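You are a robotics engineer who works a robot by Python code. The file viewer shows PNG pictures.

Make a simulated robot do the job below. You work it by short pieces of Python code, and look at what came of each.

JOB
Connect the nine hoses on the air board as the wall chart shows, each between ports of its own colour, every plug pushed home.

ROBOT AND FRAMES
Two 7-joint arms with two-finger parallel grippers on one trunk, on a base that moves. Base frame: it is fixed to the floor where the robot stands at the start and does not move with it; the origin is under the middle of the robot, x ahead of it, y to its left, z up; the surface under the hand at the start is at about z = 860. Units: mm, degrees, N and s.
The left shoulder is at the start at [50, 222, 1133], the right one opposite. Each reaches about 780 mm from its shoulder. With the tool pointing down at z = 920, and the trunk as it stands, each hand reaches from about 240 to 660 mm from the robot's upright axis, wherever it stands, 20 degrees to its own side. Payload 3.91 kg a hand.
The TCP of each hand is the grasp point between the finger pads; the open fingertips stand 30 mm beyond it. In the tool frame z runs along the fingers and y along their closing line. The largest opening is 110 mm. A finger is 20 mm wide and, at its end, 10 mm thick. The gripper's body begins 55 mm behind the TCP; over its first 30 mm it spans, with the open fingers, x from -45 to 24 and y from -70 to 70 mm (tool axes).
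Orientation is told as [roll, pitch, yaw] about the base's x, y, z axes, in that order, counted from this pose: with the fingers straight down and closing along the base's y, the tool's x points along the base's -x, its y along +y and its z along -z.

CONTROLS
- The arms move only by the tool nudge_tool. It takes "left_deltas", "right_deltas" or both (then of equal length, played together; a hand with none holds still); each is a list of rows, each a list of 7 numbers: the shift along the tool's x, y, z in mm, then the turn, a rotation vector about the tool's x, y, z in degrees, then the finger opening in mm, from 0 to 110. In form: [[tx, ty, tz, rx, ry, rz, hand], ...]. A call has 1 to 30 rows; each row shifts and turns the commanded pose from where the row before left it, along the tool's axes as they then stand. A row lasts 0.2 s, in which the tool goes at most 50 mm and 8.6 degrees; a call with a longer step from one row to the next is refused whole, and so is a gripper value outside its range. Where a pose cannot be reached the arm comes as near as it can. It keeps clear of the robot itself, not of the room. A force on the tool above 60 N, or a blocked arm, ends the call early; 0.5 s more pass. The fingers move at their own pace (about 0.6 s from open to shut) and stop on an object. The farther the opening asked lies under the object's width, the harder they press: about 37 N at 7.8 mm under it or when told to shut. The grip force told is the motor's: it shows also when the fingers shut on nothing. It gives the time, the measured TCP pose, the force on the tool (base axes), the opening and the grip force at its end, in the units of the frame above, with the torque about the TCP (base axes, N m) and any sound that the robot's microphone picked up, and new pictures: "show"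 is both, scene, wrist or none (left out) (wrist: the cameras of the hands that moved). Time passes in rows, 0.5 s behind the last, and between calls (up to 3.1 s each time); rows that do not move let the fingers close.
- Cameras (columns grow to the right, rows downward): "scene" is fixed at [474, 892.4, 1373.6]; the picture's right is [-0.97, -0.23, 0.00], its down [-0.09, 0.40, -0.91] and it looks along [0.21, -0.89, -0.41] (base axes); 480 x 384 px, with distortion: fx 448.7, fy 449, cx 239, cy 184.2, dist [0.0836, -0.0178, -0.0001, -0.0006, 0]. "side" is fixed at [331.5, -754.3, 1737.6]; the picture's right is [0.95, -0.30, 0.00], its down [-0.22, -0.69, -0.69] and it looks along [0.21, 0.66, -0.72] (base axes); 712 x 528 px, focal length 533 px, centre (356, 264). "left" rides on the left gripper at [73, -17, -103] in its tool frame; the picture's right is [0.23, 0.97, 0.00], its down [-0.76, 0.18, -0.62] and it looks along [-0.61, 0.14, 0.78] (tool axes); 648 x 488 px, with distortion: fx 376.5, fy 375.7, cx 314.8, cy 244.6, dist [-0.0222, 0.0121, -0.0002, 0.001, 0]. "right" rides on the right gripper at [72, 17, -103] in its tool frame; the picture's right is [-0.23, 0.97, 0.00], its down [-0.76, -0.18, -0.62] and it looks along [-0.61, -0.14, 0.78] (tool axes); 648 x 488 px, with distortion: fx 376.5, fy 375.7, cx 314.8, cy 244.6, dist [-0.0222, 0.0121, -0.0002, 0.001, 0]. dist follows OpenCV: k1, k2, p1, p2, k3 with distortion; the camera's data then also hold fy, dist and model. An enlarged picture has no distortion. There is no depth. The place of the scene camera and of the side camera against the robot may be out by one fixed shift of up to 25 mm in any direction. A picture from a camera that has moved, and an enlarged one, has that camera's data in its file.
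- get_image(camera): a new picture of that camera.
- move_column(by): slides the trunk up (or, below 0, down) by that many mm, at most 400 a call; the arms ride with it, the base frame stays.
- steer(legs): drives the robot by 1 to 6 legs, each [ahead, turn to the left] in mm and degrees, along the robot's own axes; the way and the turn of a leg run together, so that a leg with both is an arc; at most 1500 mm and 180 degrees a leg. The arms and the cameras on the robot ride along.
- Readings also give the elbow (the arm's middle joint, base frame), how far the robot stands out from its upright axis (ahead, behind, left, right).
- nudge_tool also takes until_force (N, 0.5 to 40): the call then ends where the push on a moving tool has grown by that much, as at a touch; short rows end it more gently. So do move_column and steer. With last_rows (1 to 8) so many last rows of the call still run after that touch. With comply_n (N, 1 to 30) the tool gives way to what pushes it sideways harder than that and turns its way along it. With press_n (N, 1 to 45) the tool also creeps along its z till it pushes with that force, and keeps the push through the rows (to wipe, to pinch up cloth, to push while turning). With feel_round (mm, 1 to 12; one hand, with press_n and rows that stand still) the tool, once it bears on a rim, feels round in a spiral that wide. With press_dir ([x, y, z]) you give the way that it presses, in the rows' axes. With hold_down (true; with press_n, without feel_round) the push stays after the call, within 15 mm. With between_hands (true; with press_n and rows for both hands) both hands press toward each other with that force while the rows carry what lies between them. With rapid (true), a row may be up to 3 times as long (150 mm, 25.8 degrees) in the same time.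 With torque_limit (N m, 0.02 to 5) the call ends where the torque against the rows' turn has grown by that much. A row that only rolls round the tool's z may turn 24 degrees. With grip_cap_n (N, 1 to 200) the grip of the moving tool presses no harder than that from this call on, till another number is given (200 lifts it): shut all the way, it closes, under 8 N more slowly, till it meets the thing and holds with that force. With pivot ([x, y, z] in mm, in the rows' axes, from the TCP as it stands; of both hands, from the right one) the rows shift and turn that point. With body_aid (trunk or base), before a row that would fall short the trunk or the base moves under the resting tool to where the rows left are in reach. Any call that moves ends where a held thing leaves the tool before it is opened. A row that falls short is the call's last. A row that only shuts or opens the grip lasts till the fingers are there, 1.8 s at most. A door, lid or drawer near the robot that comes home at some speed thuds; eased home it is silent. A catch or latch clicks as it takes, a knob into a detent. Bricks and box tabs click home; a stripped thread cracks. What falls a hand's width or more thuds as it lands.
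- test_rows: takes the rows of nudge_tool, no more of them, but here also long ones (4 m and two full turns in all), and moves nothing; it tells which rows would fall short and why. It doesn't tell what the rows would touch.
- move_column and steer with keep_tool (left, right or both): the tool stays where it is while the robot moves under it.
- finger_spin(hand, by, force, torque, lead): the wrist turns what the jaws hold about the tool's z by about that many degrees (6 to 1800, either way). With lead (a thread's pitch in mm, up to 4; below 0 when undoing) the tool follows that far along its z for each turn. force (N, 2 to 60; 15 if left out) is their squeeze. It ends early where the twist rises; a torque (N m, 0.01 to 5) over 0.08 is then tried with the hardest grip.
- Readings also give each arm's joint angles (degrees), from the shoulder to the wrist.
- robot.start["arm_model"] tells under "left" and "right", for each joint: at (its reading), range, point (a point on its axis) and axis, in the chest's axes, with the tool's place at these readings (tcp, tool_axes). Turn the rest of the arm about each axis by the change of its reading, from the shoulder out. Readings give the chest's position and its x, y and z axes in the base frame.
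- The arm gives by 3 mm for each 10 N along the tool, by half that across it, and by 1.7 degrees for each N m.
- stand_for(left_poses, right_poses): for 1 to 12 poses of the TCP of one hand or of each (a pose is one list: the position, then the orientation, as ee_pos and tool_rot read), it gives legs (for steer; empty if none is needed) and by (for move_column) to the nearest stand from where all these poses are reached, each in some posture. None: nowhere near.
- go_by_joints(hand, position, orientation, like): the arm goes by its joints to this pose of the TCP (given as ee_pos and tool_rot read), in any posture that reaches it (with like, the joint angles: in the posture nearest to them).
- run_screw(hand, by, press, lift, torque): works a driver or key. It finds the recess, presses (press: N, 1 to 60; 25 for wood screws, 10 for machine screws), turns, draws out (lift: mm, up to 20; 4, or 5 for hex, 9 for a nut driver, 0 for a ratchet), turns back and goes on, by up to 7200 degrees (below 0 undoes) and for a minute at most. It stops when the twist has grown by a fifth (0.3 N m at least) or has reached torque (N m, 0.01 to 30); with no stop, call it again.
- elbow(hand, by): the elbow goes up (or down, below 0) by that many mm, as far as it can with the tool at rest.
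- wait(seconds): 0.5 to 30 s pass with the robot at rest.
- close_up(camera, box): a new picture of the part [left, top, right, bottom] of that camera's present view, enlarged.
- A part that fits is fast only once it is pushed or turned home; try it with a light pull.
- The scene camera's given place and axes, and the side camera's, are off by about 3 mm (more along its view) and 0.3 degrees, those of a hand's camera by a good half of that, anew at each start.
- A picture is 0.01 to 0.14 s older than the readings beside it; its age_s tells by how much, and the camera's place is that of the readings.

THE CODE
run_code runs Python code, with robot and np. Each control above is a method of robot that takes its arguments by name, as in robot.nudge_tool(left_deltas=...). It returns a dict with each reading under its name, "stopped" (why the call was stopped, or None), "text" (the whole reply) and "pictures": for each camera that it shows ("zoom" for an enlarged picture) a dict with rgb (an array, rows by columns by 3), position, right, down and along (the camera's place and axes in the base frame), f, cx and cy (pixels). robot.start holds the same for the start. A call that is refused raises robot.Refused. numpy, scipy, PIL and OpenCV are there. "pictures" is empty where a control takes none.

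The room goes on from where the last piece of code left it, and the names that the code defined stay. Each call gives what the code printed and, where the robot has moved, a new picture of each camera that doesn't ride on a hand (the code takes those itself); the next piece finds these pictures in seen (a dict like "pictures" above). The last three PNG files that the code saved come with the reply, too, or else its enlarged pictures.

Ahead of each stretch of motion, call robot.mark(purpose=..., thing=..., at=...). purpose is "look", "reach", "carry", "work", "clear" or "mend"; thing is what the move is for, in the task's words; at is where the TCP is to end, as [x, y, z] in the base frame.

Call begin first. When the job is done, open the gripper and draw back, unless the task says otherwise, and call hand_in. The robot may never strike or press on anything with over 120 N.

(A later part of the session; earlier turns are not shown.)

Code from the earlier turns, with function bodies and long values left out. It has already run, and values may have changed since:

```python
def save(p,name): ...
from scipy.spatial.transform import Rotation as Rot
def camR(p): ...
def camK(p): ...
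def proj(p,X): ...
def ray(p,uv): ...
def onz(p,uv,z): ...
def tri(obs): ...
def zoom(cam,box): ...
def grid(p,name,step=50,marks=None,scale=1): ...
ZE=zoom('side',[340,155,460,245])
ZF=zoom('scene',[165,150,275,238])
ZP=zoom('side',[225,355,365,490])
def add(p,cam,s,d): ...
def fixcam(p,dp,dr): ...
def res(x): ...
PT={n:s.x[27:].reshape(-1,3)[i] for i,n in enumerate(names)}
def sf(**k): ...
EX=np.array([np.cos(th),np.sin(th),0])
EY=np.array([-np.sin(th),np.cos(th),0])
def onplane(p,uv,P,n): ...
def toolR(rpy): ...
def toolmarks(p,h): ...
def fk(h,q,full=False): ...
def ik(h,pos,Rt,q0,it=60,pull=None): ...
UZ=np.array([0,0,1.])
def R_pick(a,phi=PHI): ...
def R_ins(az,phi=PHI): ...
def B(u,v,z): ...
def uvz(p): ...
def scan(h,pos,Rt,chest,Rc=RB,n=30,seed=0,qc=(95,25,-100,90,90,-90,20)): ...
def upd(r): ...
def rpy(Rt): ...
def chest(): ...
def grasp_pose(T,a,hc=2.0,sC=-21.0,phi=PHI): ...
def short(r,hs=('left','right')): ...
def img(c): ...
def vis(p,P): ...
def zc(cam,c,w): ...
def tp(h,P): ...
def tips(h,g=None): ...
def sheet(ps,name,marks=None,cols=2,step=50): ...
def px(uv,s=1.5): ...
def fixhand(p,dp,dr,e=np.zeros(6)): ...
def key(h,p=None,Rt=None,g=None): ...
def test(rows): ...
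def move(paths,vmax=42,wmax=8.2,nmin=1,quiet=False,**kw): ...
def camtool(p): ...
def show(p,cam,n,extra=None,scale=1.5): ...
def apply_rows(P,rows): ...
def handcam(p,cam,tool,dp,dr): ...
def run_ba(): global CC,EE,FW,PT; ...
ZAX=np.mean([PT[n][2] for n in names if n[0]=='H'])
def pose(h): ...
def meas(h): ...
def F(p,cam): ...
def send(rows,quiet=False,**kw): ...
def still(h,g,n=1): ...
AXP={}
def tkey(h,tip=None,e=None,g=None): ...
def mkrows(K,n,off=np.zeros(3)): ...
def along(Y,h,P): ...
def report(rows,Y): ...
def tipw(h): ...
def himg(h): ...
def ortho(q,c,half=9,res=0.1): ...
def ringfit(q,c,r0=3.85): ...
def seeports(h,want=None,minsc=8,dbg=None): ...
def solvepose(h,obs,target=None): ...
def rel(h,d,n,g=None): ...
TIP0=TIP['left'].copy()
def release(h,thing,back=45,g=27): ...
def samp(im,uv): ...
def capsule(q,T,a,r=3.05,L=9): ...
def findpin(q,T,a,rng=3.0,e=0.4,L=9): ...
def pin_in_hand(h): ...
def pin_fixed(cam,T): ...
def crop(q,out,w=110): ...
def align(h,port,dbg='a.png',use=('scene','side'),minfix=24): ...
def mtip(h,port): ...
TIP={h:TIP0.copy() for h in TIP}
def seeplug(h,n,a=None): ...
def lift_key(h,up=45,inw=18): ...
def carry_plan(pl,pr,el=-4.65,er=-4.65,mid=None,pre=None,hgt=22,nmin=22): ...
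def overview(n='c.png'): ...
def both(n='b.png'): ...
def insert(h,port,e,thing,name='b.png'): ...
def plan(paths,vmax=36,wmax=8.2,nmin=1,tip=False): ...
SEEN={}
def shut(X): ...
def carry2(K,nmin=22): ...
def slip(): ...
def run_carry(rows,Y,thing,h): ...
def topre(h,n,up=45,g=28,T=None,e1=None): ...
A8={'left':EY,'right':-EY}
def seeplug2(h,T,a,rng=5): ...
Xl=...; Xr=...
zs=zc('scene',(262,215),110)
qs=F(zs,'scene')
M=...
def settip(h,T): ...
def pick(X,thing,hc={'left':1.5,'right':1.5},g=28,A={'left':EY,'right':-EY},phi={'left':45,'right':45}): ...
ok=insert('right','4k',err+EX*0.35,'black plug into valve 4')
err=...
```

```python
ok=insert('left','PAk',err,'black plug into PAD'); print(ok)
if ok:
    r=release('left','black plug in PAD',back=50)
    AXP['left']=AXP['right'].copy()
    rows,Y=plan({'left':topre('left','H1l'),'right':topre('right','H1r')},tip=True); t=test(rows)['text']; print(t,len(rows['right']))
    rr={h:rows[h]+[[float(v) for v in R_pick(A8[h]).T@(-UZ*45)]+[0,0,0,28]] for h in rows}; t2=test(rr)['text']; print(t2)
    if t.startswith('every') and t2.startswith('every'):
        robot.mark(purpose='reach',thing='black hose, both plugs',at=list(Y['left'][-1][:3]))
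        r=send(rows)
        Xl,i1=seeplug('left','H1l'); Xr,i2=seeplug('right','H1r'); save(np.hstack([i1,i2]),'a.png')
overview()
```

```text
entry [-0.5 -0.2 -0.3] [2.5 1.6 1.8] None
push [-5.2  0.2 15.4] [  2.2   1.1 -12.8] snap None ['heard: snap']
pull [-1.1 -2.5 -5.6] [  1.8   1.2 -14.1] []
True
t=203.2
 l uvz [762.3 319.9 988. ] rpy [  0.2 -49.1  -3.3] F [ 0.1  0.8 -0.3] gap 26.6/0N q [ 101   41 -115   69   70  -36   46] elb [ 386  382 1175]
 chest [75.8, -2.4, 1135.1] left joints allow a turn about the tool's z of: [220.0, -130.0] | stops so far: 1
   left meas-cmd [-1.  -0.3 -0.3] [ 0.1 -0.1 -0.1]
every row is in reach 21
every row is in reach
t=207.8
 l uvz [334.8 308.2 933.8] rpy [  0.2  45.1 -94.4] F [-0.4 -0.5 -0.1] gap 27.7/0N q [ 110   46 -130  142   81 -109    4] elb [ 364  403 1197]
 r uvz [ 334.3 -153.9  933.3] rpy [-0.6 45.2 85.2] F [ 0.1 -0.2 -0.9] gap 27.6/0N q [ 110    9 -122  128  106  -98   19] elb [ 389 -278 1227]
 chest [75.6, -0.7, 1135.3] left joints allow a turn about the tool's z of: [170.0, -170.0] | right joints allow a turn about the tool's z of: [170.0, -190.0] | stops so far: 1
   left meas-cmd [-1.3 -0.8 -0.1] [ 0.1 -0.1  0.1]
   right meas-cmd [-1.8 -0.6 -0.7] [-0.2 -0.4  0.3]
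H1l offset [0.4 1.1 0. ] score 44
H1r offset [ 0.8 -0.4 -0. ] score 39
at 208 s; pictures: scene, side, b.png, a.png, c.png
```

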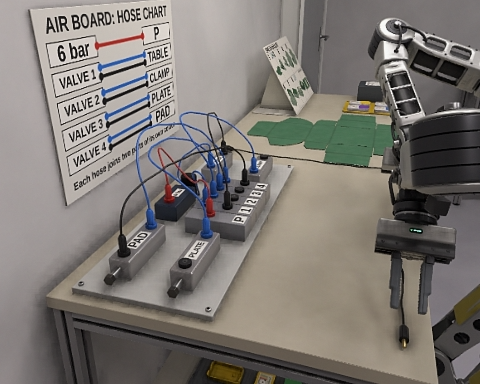

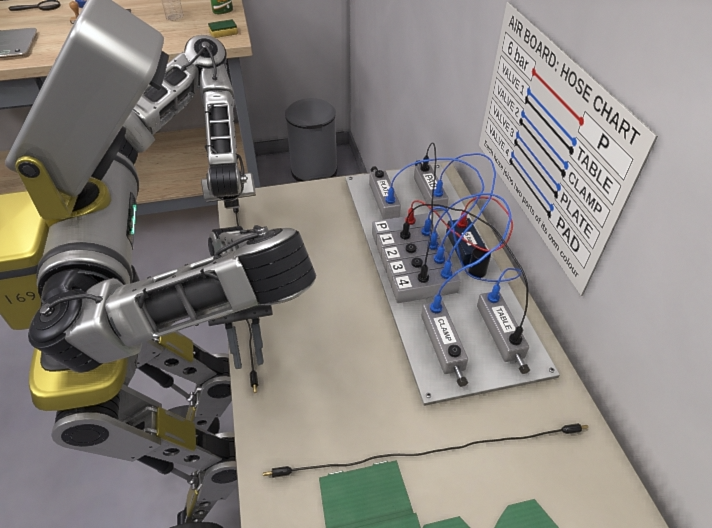

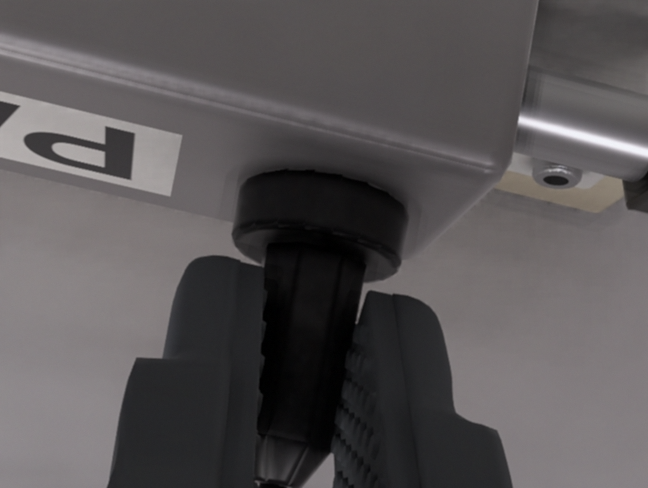

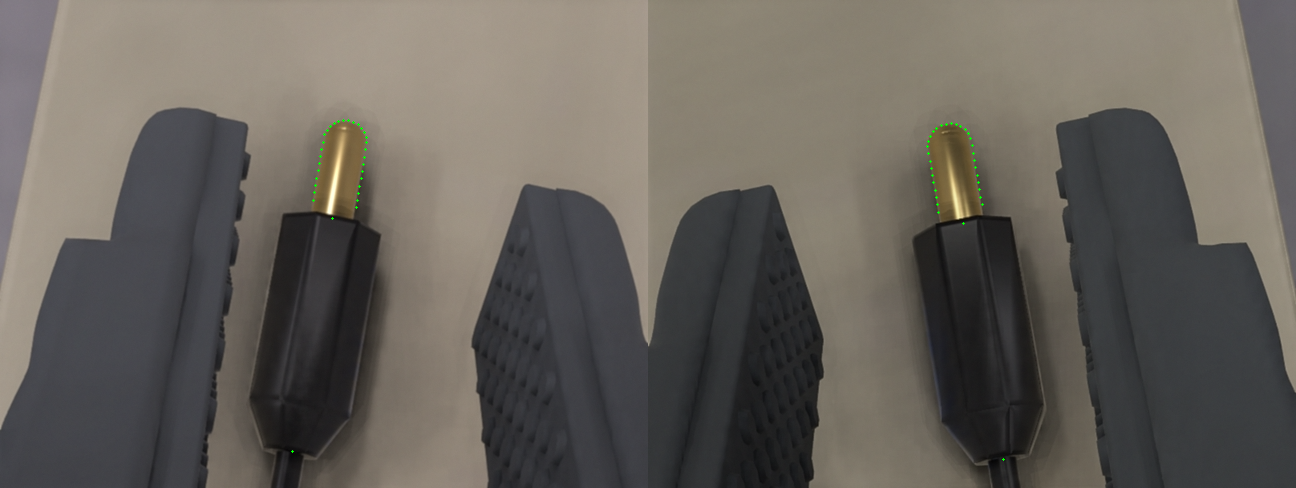

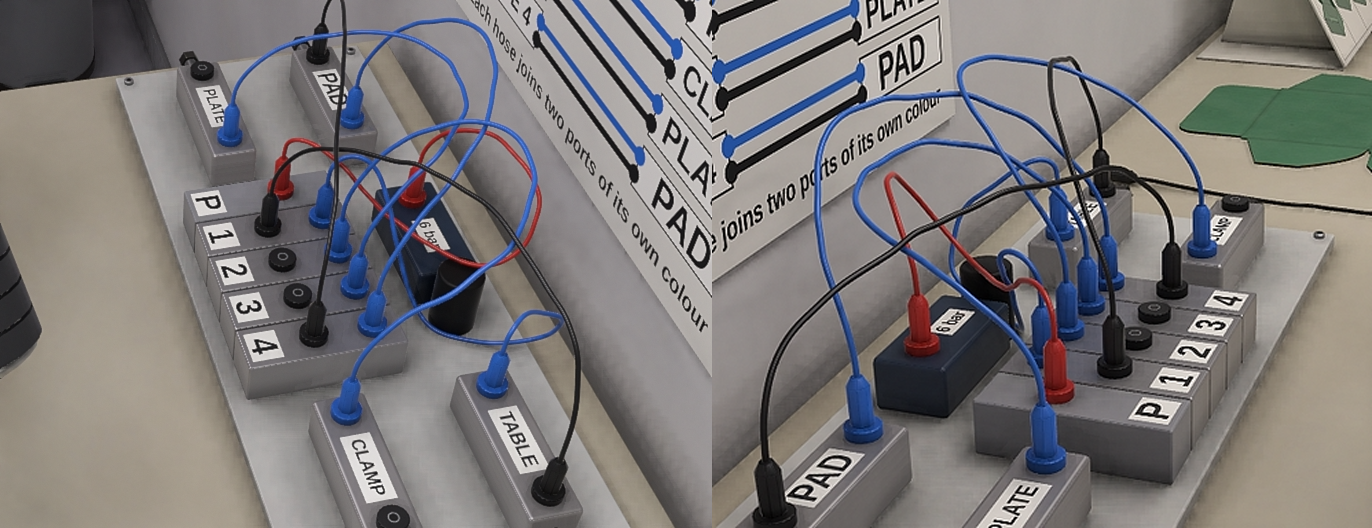

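```python
def carry2(K,nmin=22,du=0):
    KK={}
    for h in K:
        sg=1 if h=='left' else -1; e=rpy(pose(h)[1])
        KK[h]=[(0.06,tkey(h,tipw(h)+UZ*18-EY*sg*4+EX*du*0.1,e)),(0.18,tkey(h,tipw(h)+UZ*55-EY*sg*26+EX*du,[0,32,e[2]+sg*10]))]+[(t,tkey(h,p if isinstance(p,np.ndarray) else B(*p),[0,pi,ya])) for t,p,pi,ya in K[h]]
    return plan(KK,tip=True,nmin=nmin)
ok=pick({'left':Xl,'right':Xr},'black hose, both plugs'); print(ok)
if ok:
    rows,Y=carry2({'left':[(0.46,(480,358,990),-5,-46),(0.74,(660,372,985),-35,-7),(0.88,(695,338,962),-41,-3),(1,PT['PLk']+UZ*22,-45,-2)],
                   'right':[(0.46,(475,-60,990),-5,42),(0.74,(640,-4,980),-35,3),(0.88,(680,4,955),-42,-2),(1,PT['3k']+UZ*22,-45,-3)]},du=30)
    if run_carry(rows,Y,'black hose to valve 3 and PLATE','right'):
        err=align('right','3k'); both(); overview()
```

```text
down [array([ 1.2, -0.2,  4.6]), array([ 1.5,  0.5, -0.4])] None
shut [(12.6, 36.9, array([-0.6, -0.5,  4.3])), (12.7, 37.1, array([-0.1,  0.5, -0.4]))]
left tip [17.04  0.   48.49] seen [17.04  0.   48.49] 41
right tip [17.04  0.   48.49] seen [18.11  0.7  49.56] 39
True
rows 22 every row is in reach
root dist [467. 463. 448. 430. 419. 411. 403. 396. 390. 385. 381. 379. 378. 378. 379. 379. 379. 378. 375. 354. 332. 322. 318.]
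wrist dist [195. 191. 187. 203. 229. 259. 289. 319. 347. 374. 399. 420. 437. 447. 450. 446. 435. 418. 398. 364. 334. 320. 315.]
left tip z [867. 878. 896. 910. 923. 936. 949. 960. 971. 980. 987. 990. 990. 990. 989. 989. 988. 987. 985. 974. 960. 949. 942.]
right tip z [867. 878. 896. 910. 923. 936. 949. 960. 971. 980. 987. 990. 990. 989. 988. 987. 986. 984. 980. 967. 954. 946. 942.]
t=214.9
 l uvz [679.  319.1 988.8] rpy [ -0.2 -45.   -1.9] F [-0.6 -0.1 -0.2] gap 12.6/38N q [ 106   55 -115   93   62  -46   56] elb [ 341  432 1179]
 r uvz [680.7   4.  989. ] rpy [ -0.2 -45.1  -2.7] F [-0.6 -0.7 -0.8] gap 12.6/37N q [ 110    7 -120   81   66  -55   87] elb [ 391 -267 1226]
 chest [74.9, -3.3, 1134.5] left joints allow a turn about the tool's z of: [240.0, -120.0] | right joints allow a turn about the tool's z of: [150.0, -260.0] | stops so far: 1
   left meas-cmd [-1.  -1.9  0.1] [-0.1  0.  -0. ]
   right meas-cmd [0.5 0.7 0.3] [-0.1 -0.1  0.2]
left slip [-0. -0. -0.] 34 | right slip [-0.14 -0.4  -0.14] 49 | 
tip in tool [17.97  0.3  49.42] score 46; [('2k', (-0.9, -0.5), 62), ('3k', (-1.2, -0.3), 70)]
  scene [ 0.5  1.4 -2.7] score 4 not used;  side [-0.9  0.8  0.4] score 17 not used;
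  tip error [-0.89  0.34  0.5 ] depth -1.20 rot [-0.03 -0.    0.02] max res 0.6
at 215 s; pictures: scene, side, a.png, b.png, c.png
```

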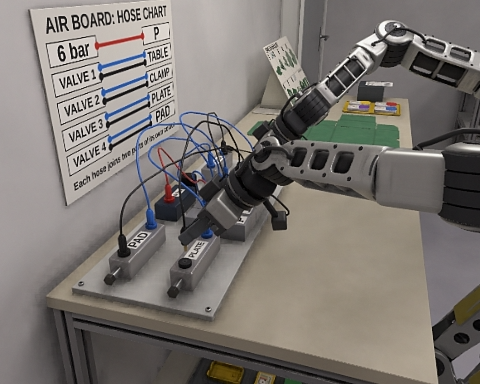

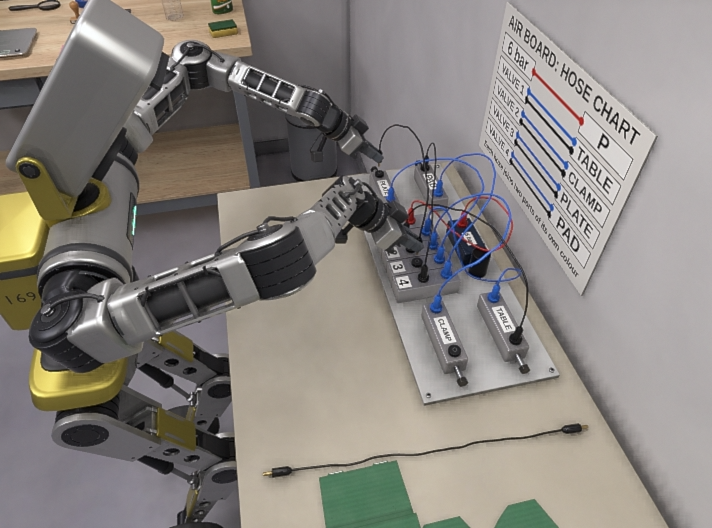

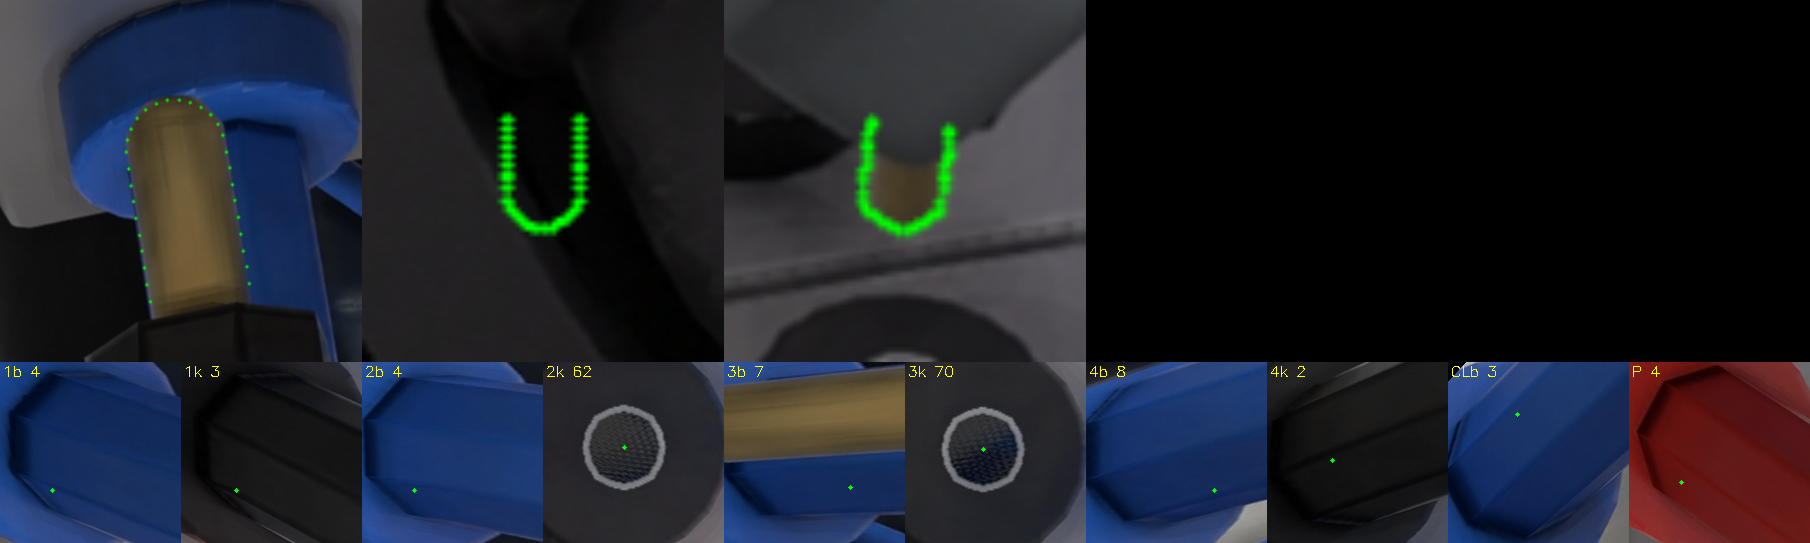

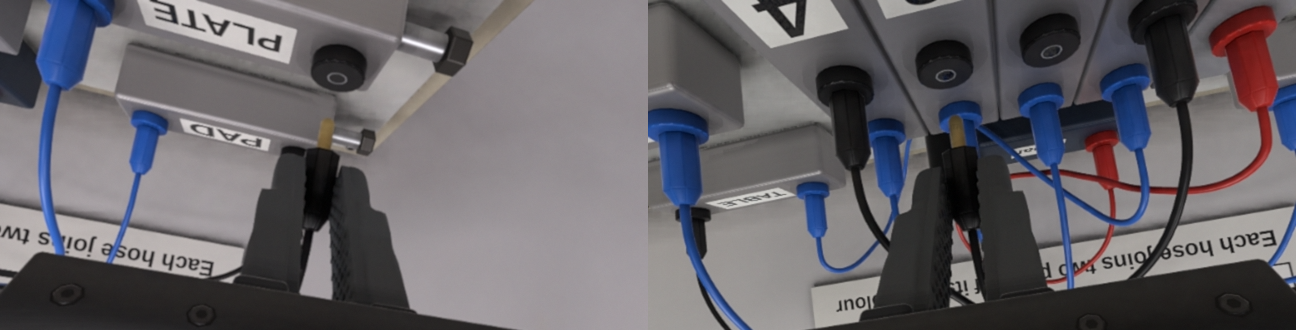

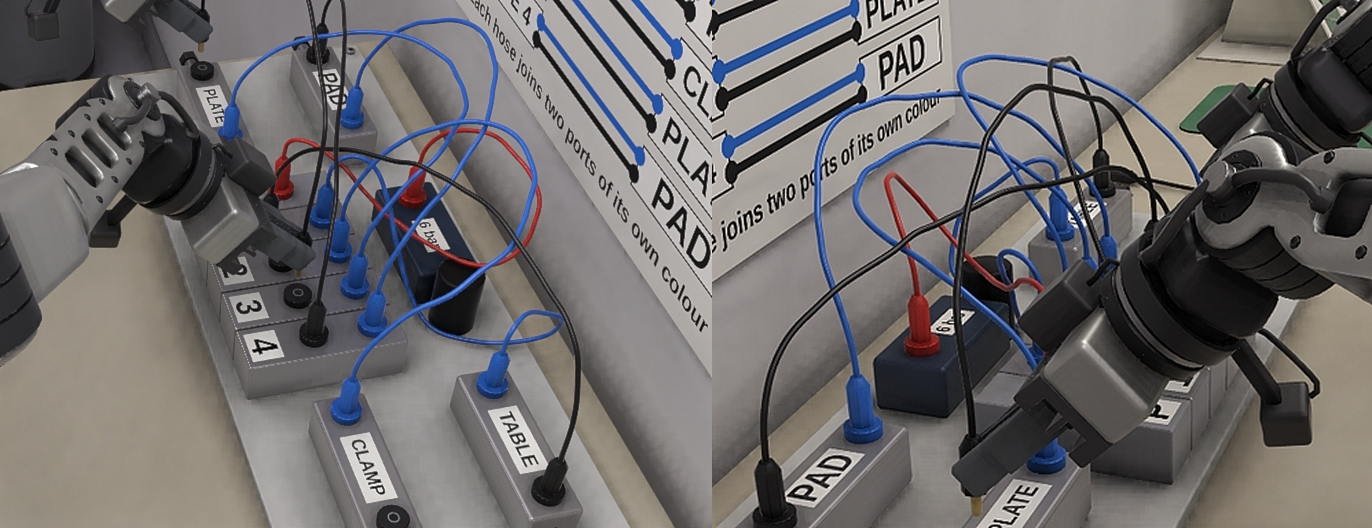

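```python
ok=insert('right','3k',err-EX*0.55,'black plug into valve 3'); print(ok)
if ok:
    r=release('right','black plug in valve 3',back=50)
    err=align('left','PLk')
```

```text
entry [ 0.4  0.4 -0.9] [2.7 0.4 0.7] None
push [-3.2 -1.1 15.8] [  2.8  -0.9 -12.9] snap None ['heard: snap']
pull [ 2.9  0.4 -5.1] [  2.8  -0.9 -14. ] []
True
t=221.0
 r uvz [647.5   0.6 994.4] rpy [ -0.2 -45.1  -2.7] F [-0.2  0.4 -0.6] gap 26.8/0N q [ 112   10 -119   91   63  -59   93] elb [ 390 -283 1235]
 chest [75.7, -2.8, 1133.9] right joints allow a turn about the tool's z of: [150.0, -270.0] | stops so far: 1
   right meas-cmd [ 1.1 -1.   0.5] [-0.1 -0.1  0.2]
tip in tool [17.05  0.1  48.5 ] score 36; [('PLk', (0.4, 0.5), 60)]
  scene [-1.7 -1.5  1. ] score 47 used;  side [-1.8  1.   0.7] score 45 used;
  tip error [-2.65 -0.77  0.83] depth -0.91 rot [-0.  0. -0.] max res 2.2
at 221 s; pictures: scene, side, b.png, a.png
```

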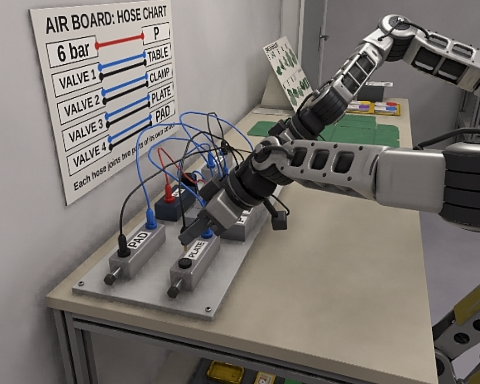

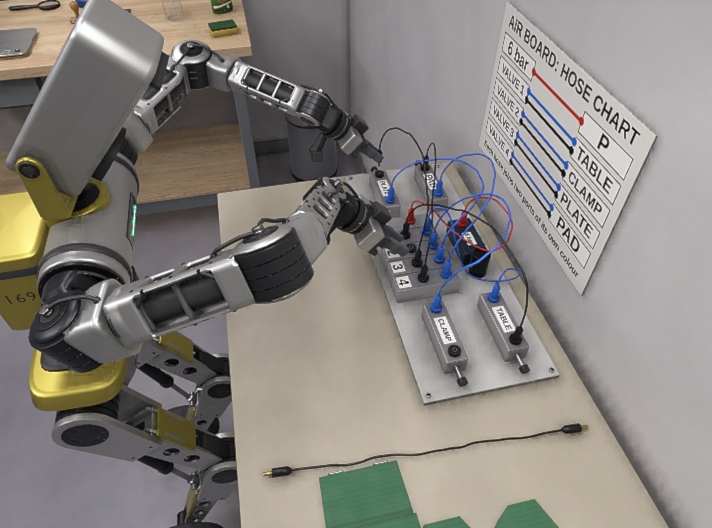

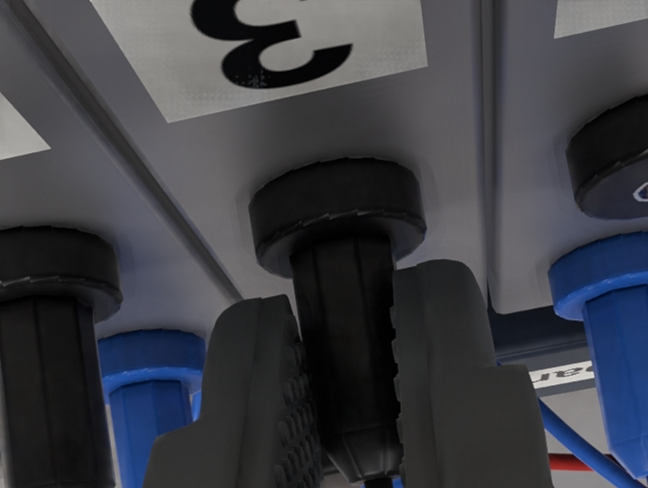

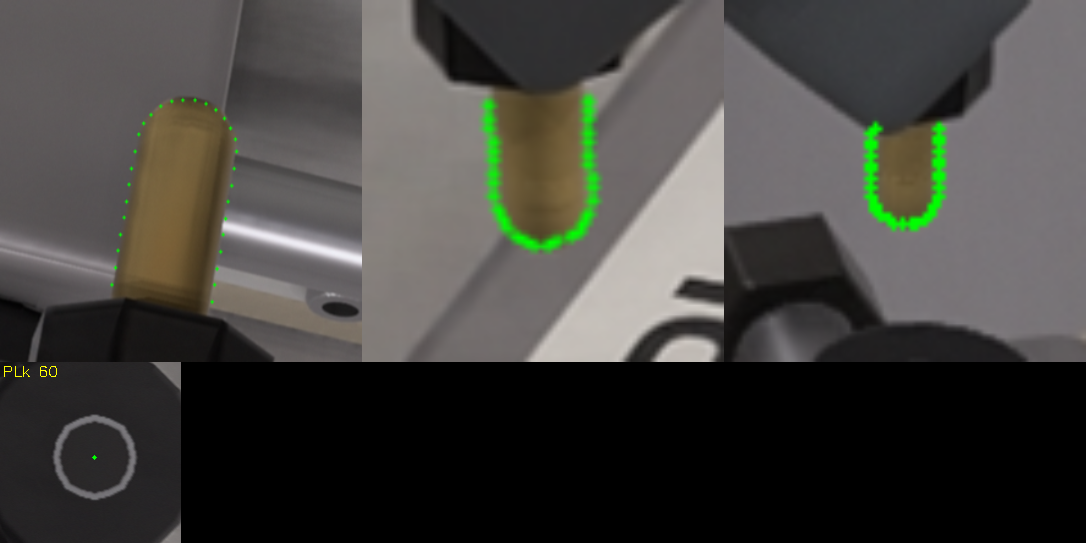

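```python
ok=insert('left','PLk',err,'black plug into PLATE'); print(ok)
if ok: r=release('left','black plug in PLATE',back=50)
zn=zc('side',(285,470),712/6); qn=F(zn,'side')
q=F(ZP,'side'); rootn=onz(q,(343,450),ZAX); a9=PT['H9n']-rootn; a9[2]=0; a9/=np.linalg.norm(a9); al9=np.degrees(np.arctan2(a9[1],a9[0])); print(uvz(PT['H9n']),uvz(rootn),al9)
grid(qn,'a.png',marks=proj(qn,[PT['H9n'],PT['H9n']-a9*44.5]))
ch,Rc=chest()
for phi in (45,50,55):
    p,Rt=grasp_pose(PT['H9n'],a9,hc=1.5,phi=phi); o=scan('right',p,Rt,ch,Rc,n=10,qc=(110,40,-120,110,60,-100,90)); print(phi,[(round(m),q.round(),el.round()) for m,q,el in o if q[5]<0][:2])
overview()
```

```text
entry [-0.9 -0.1  1. ] [ 2.  -0.3  0.6] None
push [-4.9  2.6 17.1] [  2.   -0.  -13.7] snap None ['heard: snap']
pull [-2.4 -1.6 -5.9] [  0.9  -0.7 -11.7] []
True
t=226.9
 l uvz [647.8 318.9 991.3] rpy [  0.  -45.2  -2. ] F [0.9 0.8 0.3] gap 26.4/0N q [ 106   60 -112  102   58  -50   59] elb [ 318  454 1172]
 chest [75.9, -2.0, 1134.7] left joints allow a turn about the tool's z of: [240.0, -120.0] | stops so far: 1
   left meas-cmd [ 0.4 -1.2 -0.9] [-0.  -0.2 -0. ]
[ 337.13 -355.29  866.81] [ 381.32 -357.66  866.74] 172.282973157414
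45 [(14, array([ 105.,   61., -133.,   93.,  119., -100.,   28.]), array([ 206., -475., 1163.])), (14, array([ 103.,   62., -129.,   93.,  118., -101.,   28.]), array([ 204., -477., 1157.]))]
50 [(17, array([ 106.,   65., -130.,   98.,  115.,  -98.,   30.]), array([ 189., -485., 1161.])), (16, array([ 105.,   65., -129.,   98.,  114.,  -99.,   30.]), array([ 188., -486., 1159.]))]
55 [(18, array([ 107.,   69., -129.,  103.,  111.,  -96.,   32.]), array([ 171., -494., 1160.])), (18, array([ 107.,   69., -129.,  103.,  111.,  -96.,   32.]), array([ 171., -494., 1160.]))]
at 227 s; pictures: scene, side, b.png, a.png, c.png
```

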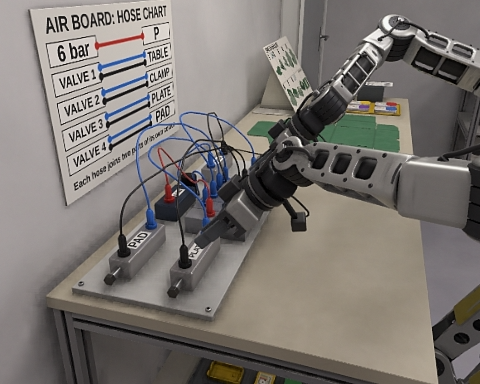

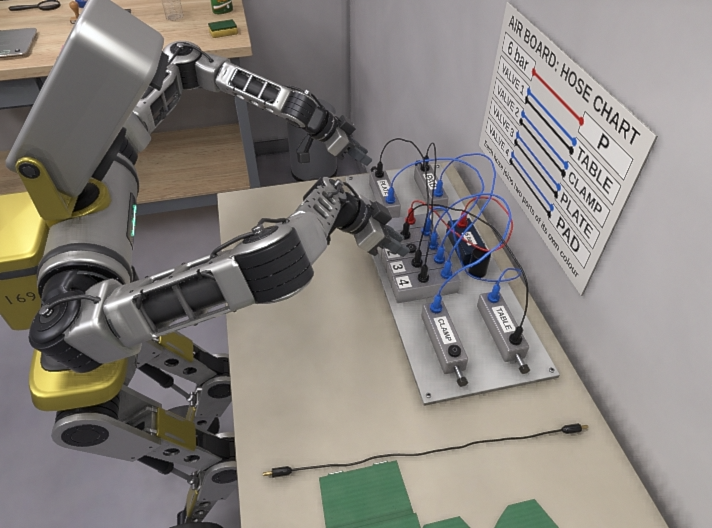

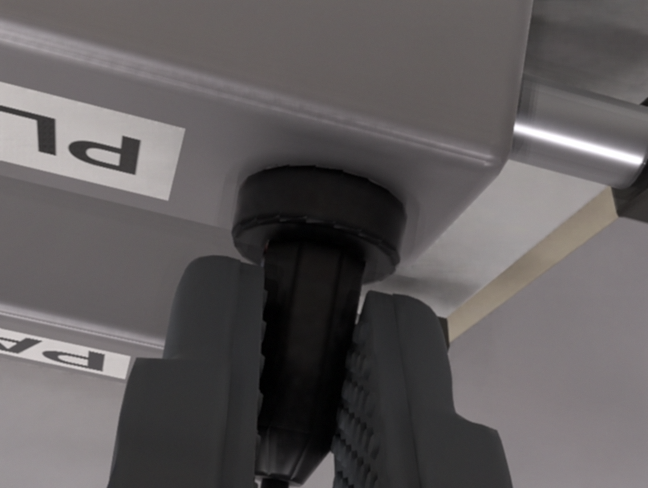

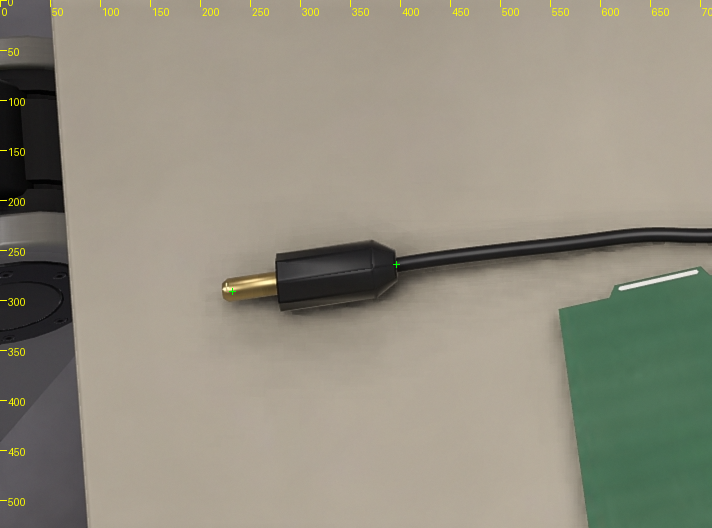

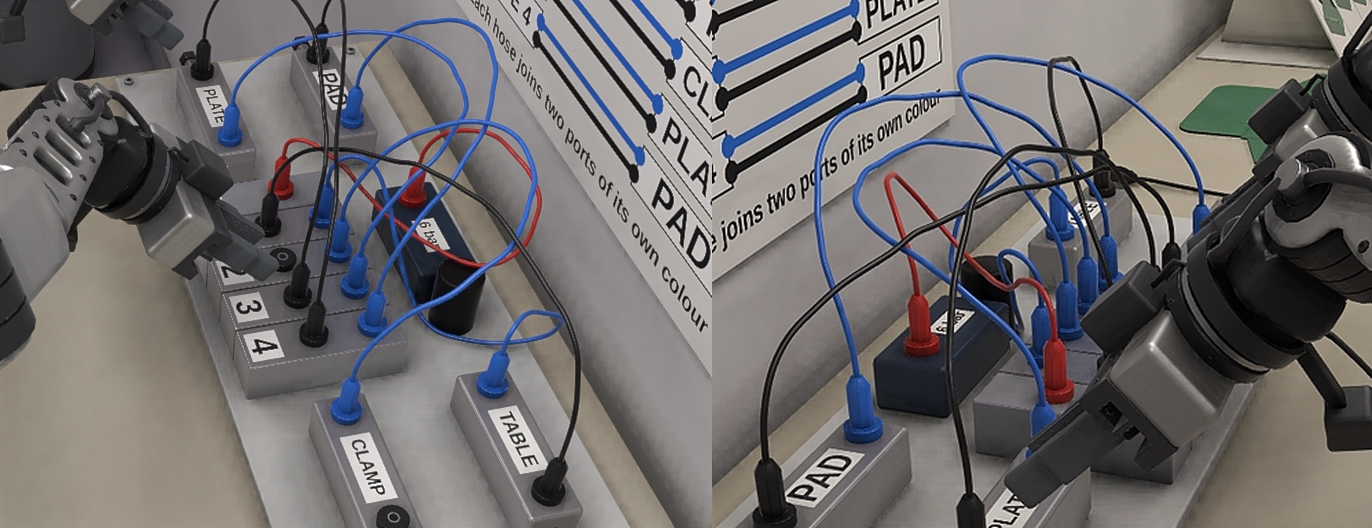

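```python
TIP={h:TIP0.copy() for h in TIP}; E9=[0,45,al9-180]
Kr=[(0.3,tkey('right',B(590,-90,965),[0,-22,-3],28)),(0.68,tkey('right',B(430,-300,960),[0,14,-6],28)),(1,tkey('right',PT['H9n']+UZ*45,E9,28))]
Kl=[(0.5,tkey('left',B(570,335,985),[0,-36,-8],50)),(1,tkey('left',B(450,360,1010),[0,-25,-15],80))]
rows,Y=plan({'right':Kr,'left':Kl},tip=True); print(test(rows)['text'],len(rows['right']))
def longrows(h,poses):
    p,Rt=pose(h); out=[]
    for T,e in poses:
        R2=toolR(e); p2=T-R2@TIP[h]
        out.append([float(v) for v in np.r_[Rt.T@(p2-p),np.degrees(Rot.from_matrix(Rt.T@R2).as_rotvec()),28]]); p,Rt=p2,R2
    return out
C9=[(B(330,-345,960),[0,30,-6]),(B(325,-310,1045),[0,12,-3]),(B(335,-170,1055),[0,6,8]),(B(365,-10,1035),[0,0,14]),(B(500,45,1000),[0,-20,10]),(B(640,48,972),[0,-39,2]),(PT['2k']+UZ*22,[0,-45,0])]
print(robot.test_rows(right_deltas=longrows('right',[(B(590,-90,965),[0,-22,-3]),(B(430,-300,960),[0,14,-6]),(PT['H9n']+UZ*45,E9),(PT['H9n'],E9)]+C9),left_deltas=longrows('left',[(B(570,335,985),[0,-36,-8])]+[(B(450,360,1010),[0,-25,-15])]*10))['text'])
```

```text
every row is in reach 18
every row is in reach
at 227 s; pictures: scene, side
```

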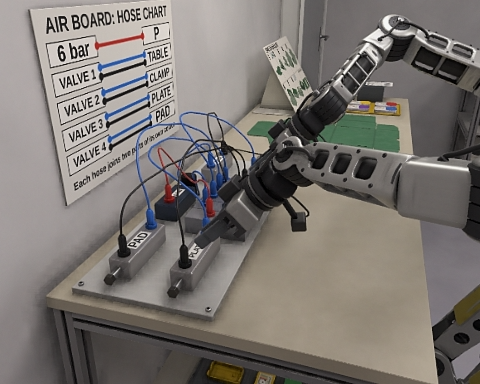

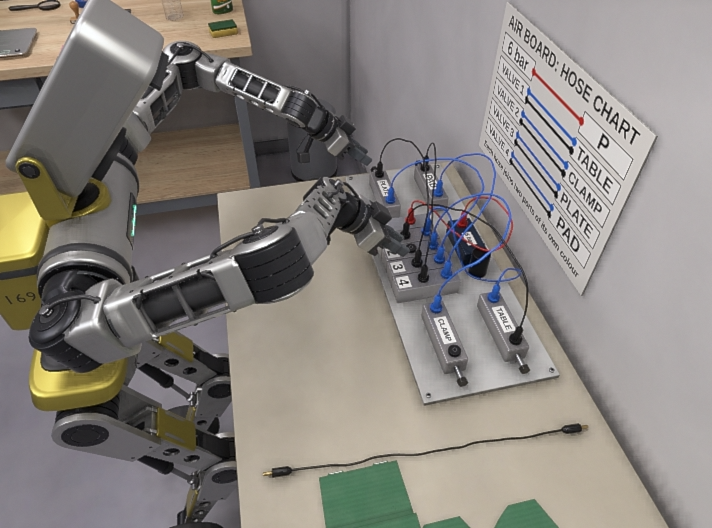

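```python
robot.mark(purpose='reach',thing='ninth hose, near plug',at=list(Y['right'][-1][:3]))
r=send(rows)
X9,i1=seeplug('right','H9n',a9); save(i1,'a.png')
```

```text
t=230.9
 r uvz [ 385.3 -357.   935.2] rpy [-0.4 44.9 -8. ] F [-0.1 -0.1  0.7] gap 28.3/0N q [ 110   63 -129   96  120 -107   31] elb [ 235 -497 1172]
 l uvz [ 445.1  360.8 1060.8] rpy [  0.2 -25.3 -14.8] F [ 0.2 -0.3  0.2] gap 79.4/0N q [ 125   91 -103  126   92  -85   26] elb [ 180  510 1139]
 chest [75.1, -2.8, 1135.4] left joints allow a turn about the tool's z of: [190.0, -140.0] | right joints allow a turn about the tool's z of: [140.0, -200.0] | stops so far: 1
   right meas-cmd [1.9 0.7 1.2] [-0.3 -0.1 -0. ]
   left meas-cmd [ 0.1 -0.1 -0.4] [ 0.1 -0.3  0.3]
H9n offset [-1.3  0.4 -0.1] score 47
at 231 s; pictures: scene, side, a.png
```

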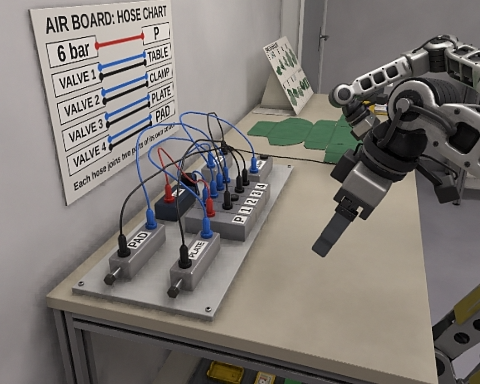

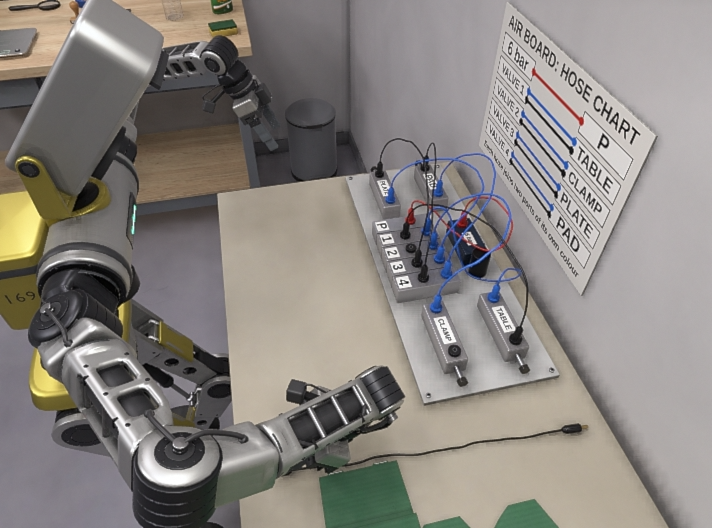

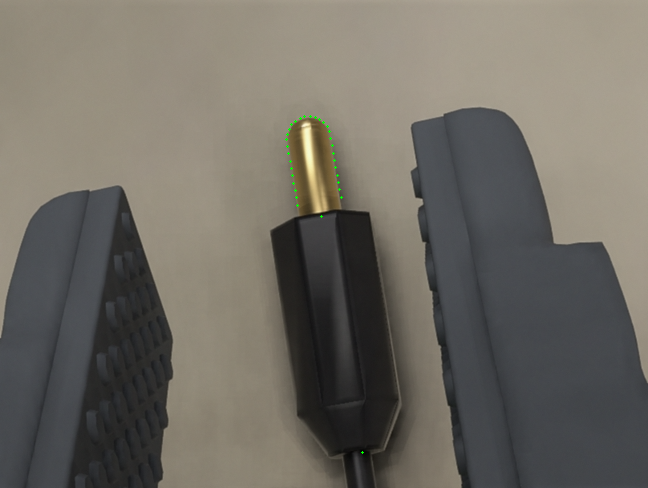

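```python
SEEN.clear()
ok=pick({'right':X9},'ninth hose, near plug',A={'right':a9}); print(ok)
if ok:
    K=[(0.06,tkey('right',tipw('right')+UZ*18))]+[(t,tkey('right',T,e)) for t,(T,e) in zip((0.25,0.48,0.72,1.0),C9[:4])]
    rows,Y=plan({'right':K},tip=True,vmax=32); t=test(rows)['text']; print(t,len(rows['right']))
    if t.startswith('every'):
        robot.mark(purpose='carry',thing='ninth hose to valve 2',at=list(Y['right'][-1][:3]))
        r=send(rows); slip()
        save(zc('side',(400,380),330),'a.png'); save(zc('scene',(320,180),240),'b.png')
```

```text
down [array([ 0.7, -0.9, -0.3])] None
shut [(12.3, 37.2, array([ 0.2, -0.7,  0.8]))]
right tip [17.04  0.   48.49] seen [17.03  0.4  48.48] 48
True
every row is in reach 20
t=237.4
 r uvz [ 382.3   -4.5 1083.5] rpy [ 0.3  0.2 13.8] F [ 0.  -0.3 -0.6] gap 12.3/37N q [ 129   18 -100  112  126  -80   69] elb [ 330 -317 1309]
 chest [75.1, -1.6, 1134.8] right joints allow a turn about the tool's z of: [130.0, -250.0] | stops so far: 1
   right meas-cmd [1.2 0.  0. ] [ 0.2  0.3 -0.2]
right slip [-0.16 -0.   -0.16] 60 |
at 238 s; pictures: scene, side, c.png, a.png, b.png
```

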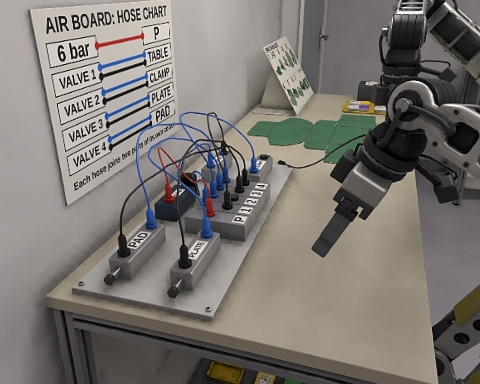

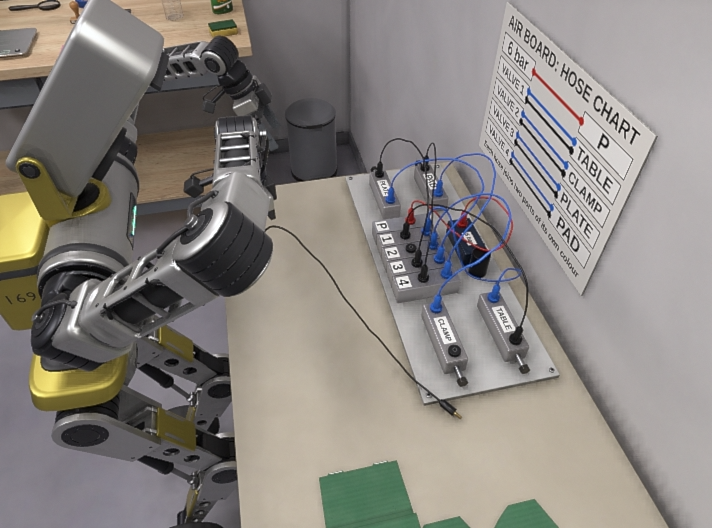

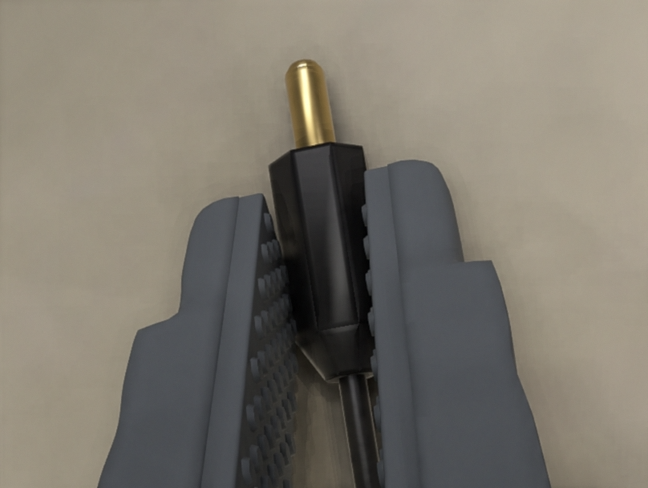

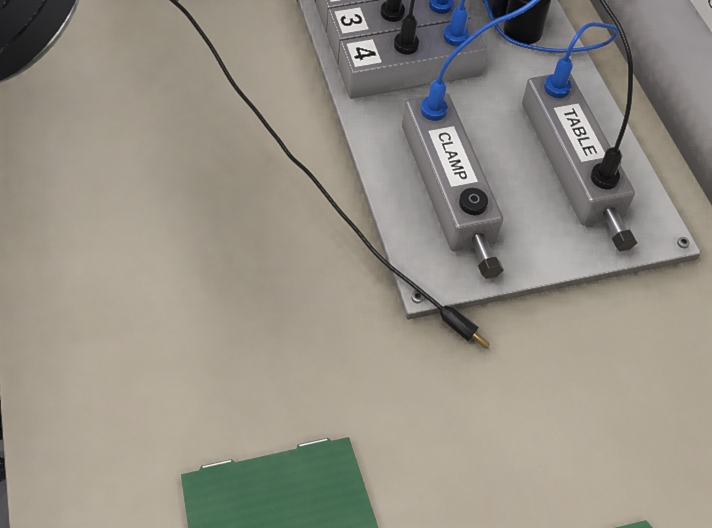

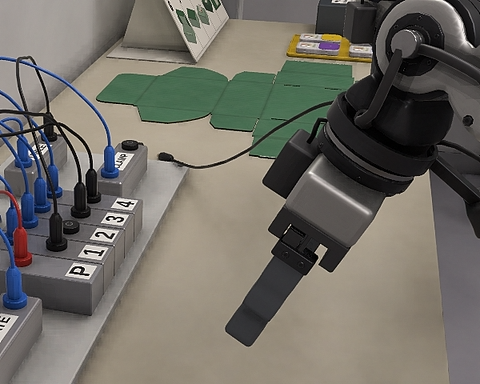

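```python
za=zc('side',(440,400),712/6); zb=zc('scene',(288,165),80)
grid(za,'a.png',scale=1.5); grid(zb,'b.png',scale=2)
```

```text
at 238 s; pictures: a.png, b.png
```

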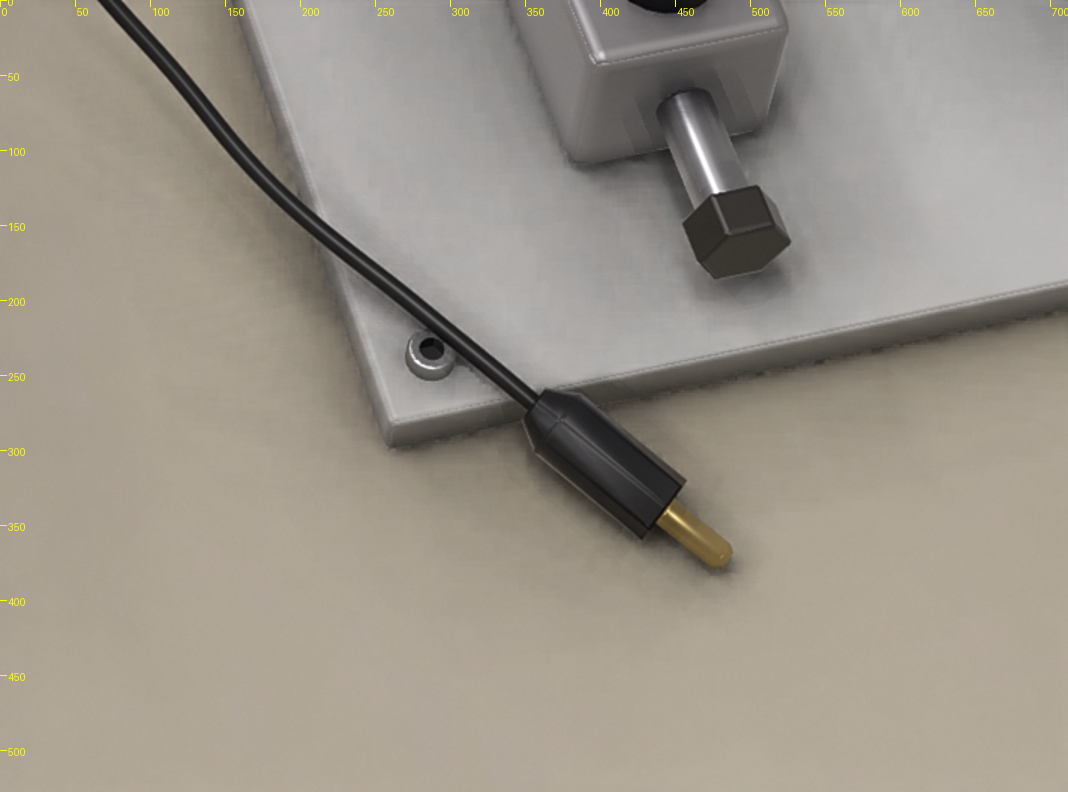

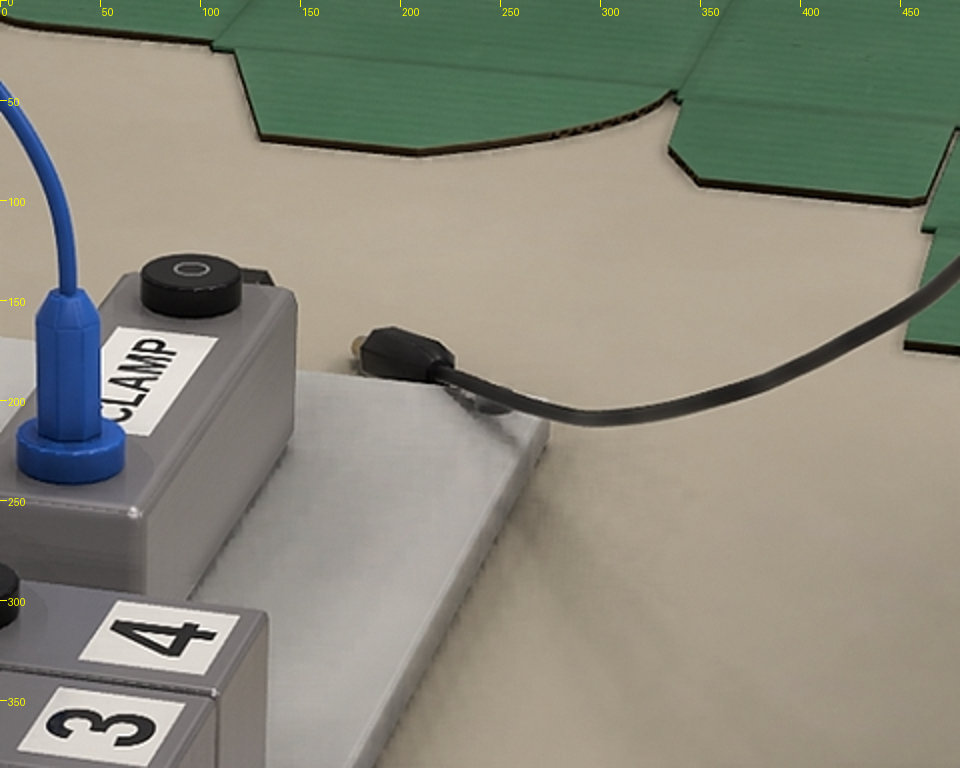

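```python
for T,e in [((330,80,1120),[0,0,18]),((335,90,1115),[0,5,25]),((345,110,1110),[0,0,25]),((350,130,1100),[0,-5,25])]:
    print(T,e,robot.test_rows(right_deltas=longrows('right',[(B(*T),e)]))['text'])
```

```text
(330, 80, 1120) [0, 0, 18] every row is in reach
(335, 90, 1115) [0, 5, 25] every row is in reach
(345, 110, 1110) [0, 0, 25] every row is in reach
(350, 130, 1100) [0, -5, 25] every row is in reach
at 238 s; pictures: scene, side
```

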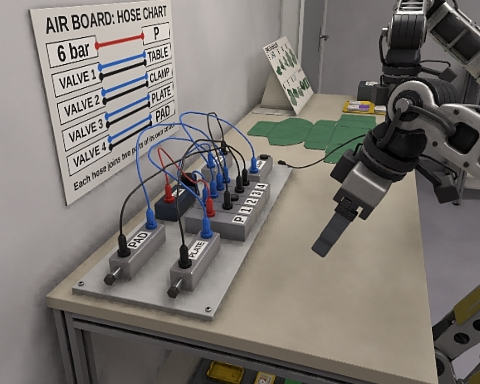

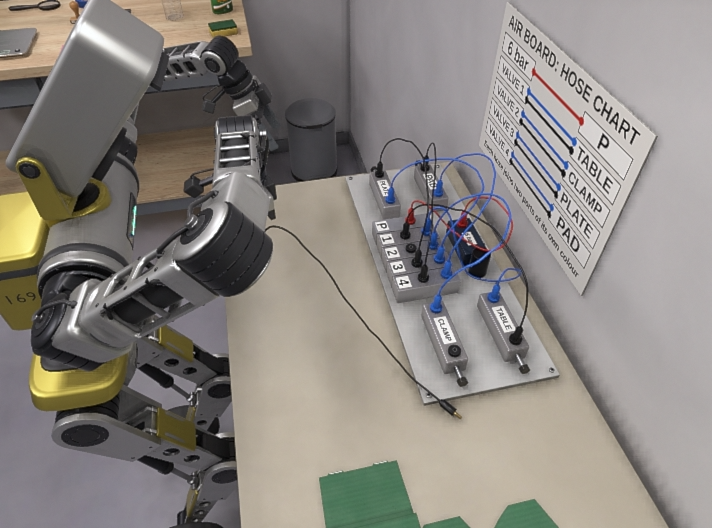

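```python
rows,Y=plan({'right':[(0.4,tkey('right',B(350,10,1085),[0,0,16])),(1,tkey('right',B(330,90,1120),[0,0,20]))]},tip=True,vmax=25); print(test(rows)['text'],len(rows['right']))
robot.mark(purpose='carry',thing='ninth hose to valve 2',at=list(Y['right'][-1][:3]))
r=send(rows,until_force=4); slip()
save(zc('side',(380,340),300),'a.png'); save(zc('scene',(310,180),200),'b.png')
```

```text
every row is in reach 9
t=244.2
 r uvz [ 343.9   97.6 1169.2] rpy [-0.1  0.2 20. ] F [0.2 0.6 0.4] gap 12.3/37N q [136  -1 -90  90 136 -90  66] elb [ 317 -216 1349]
 chest [74.8, -2.4, 1134.0] right joints allow a turn about the tool's z of: [30.0, -250.0] | stops so far: 1
   right meas-cmd [-1.6  0.5  0.7] [-0.2  0.2  0. ]
right slip [-0.31 -0.   -0.31] 57 |
at 245 s; pictures: scene, side, a.png, b.png
```

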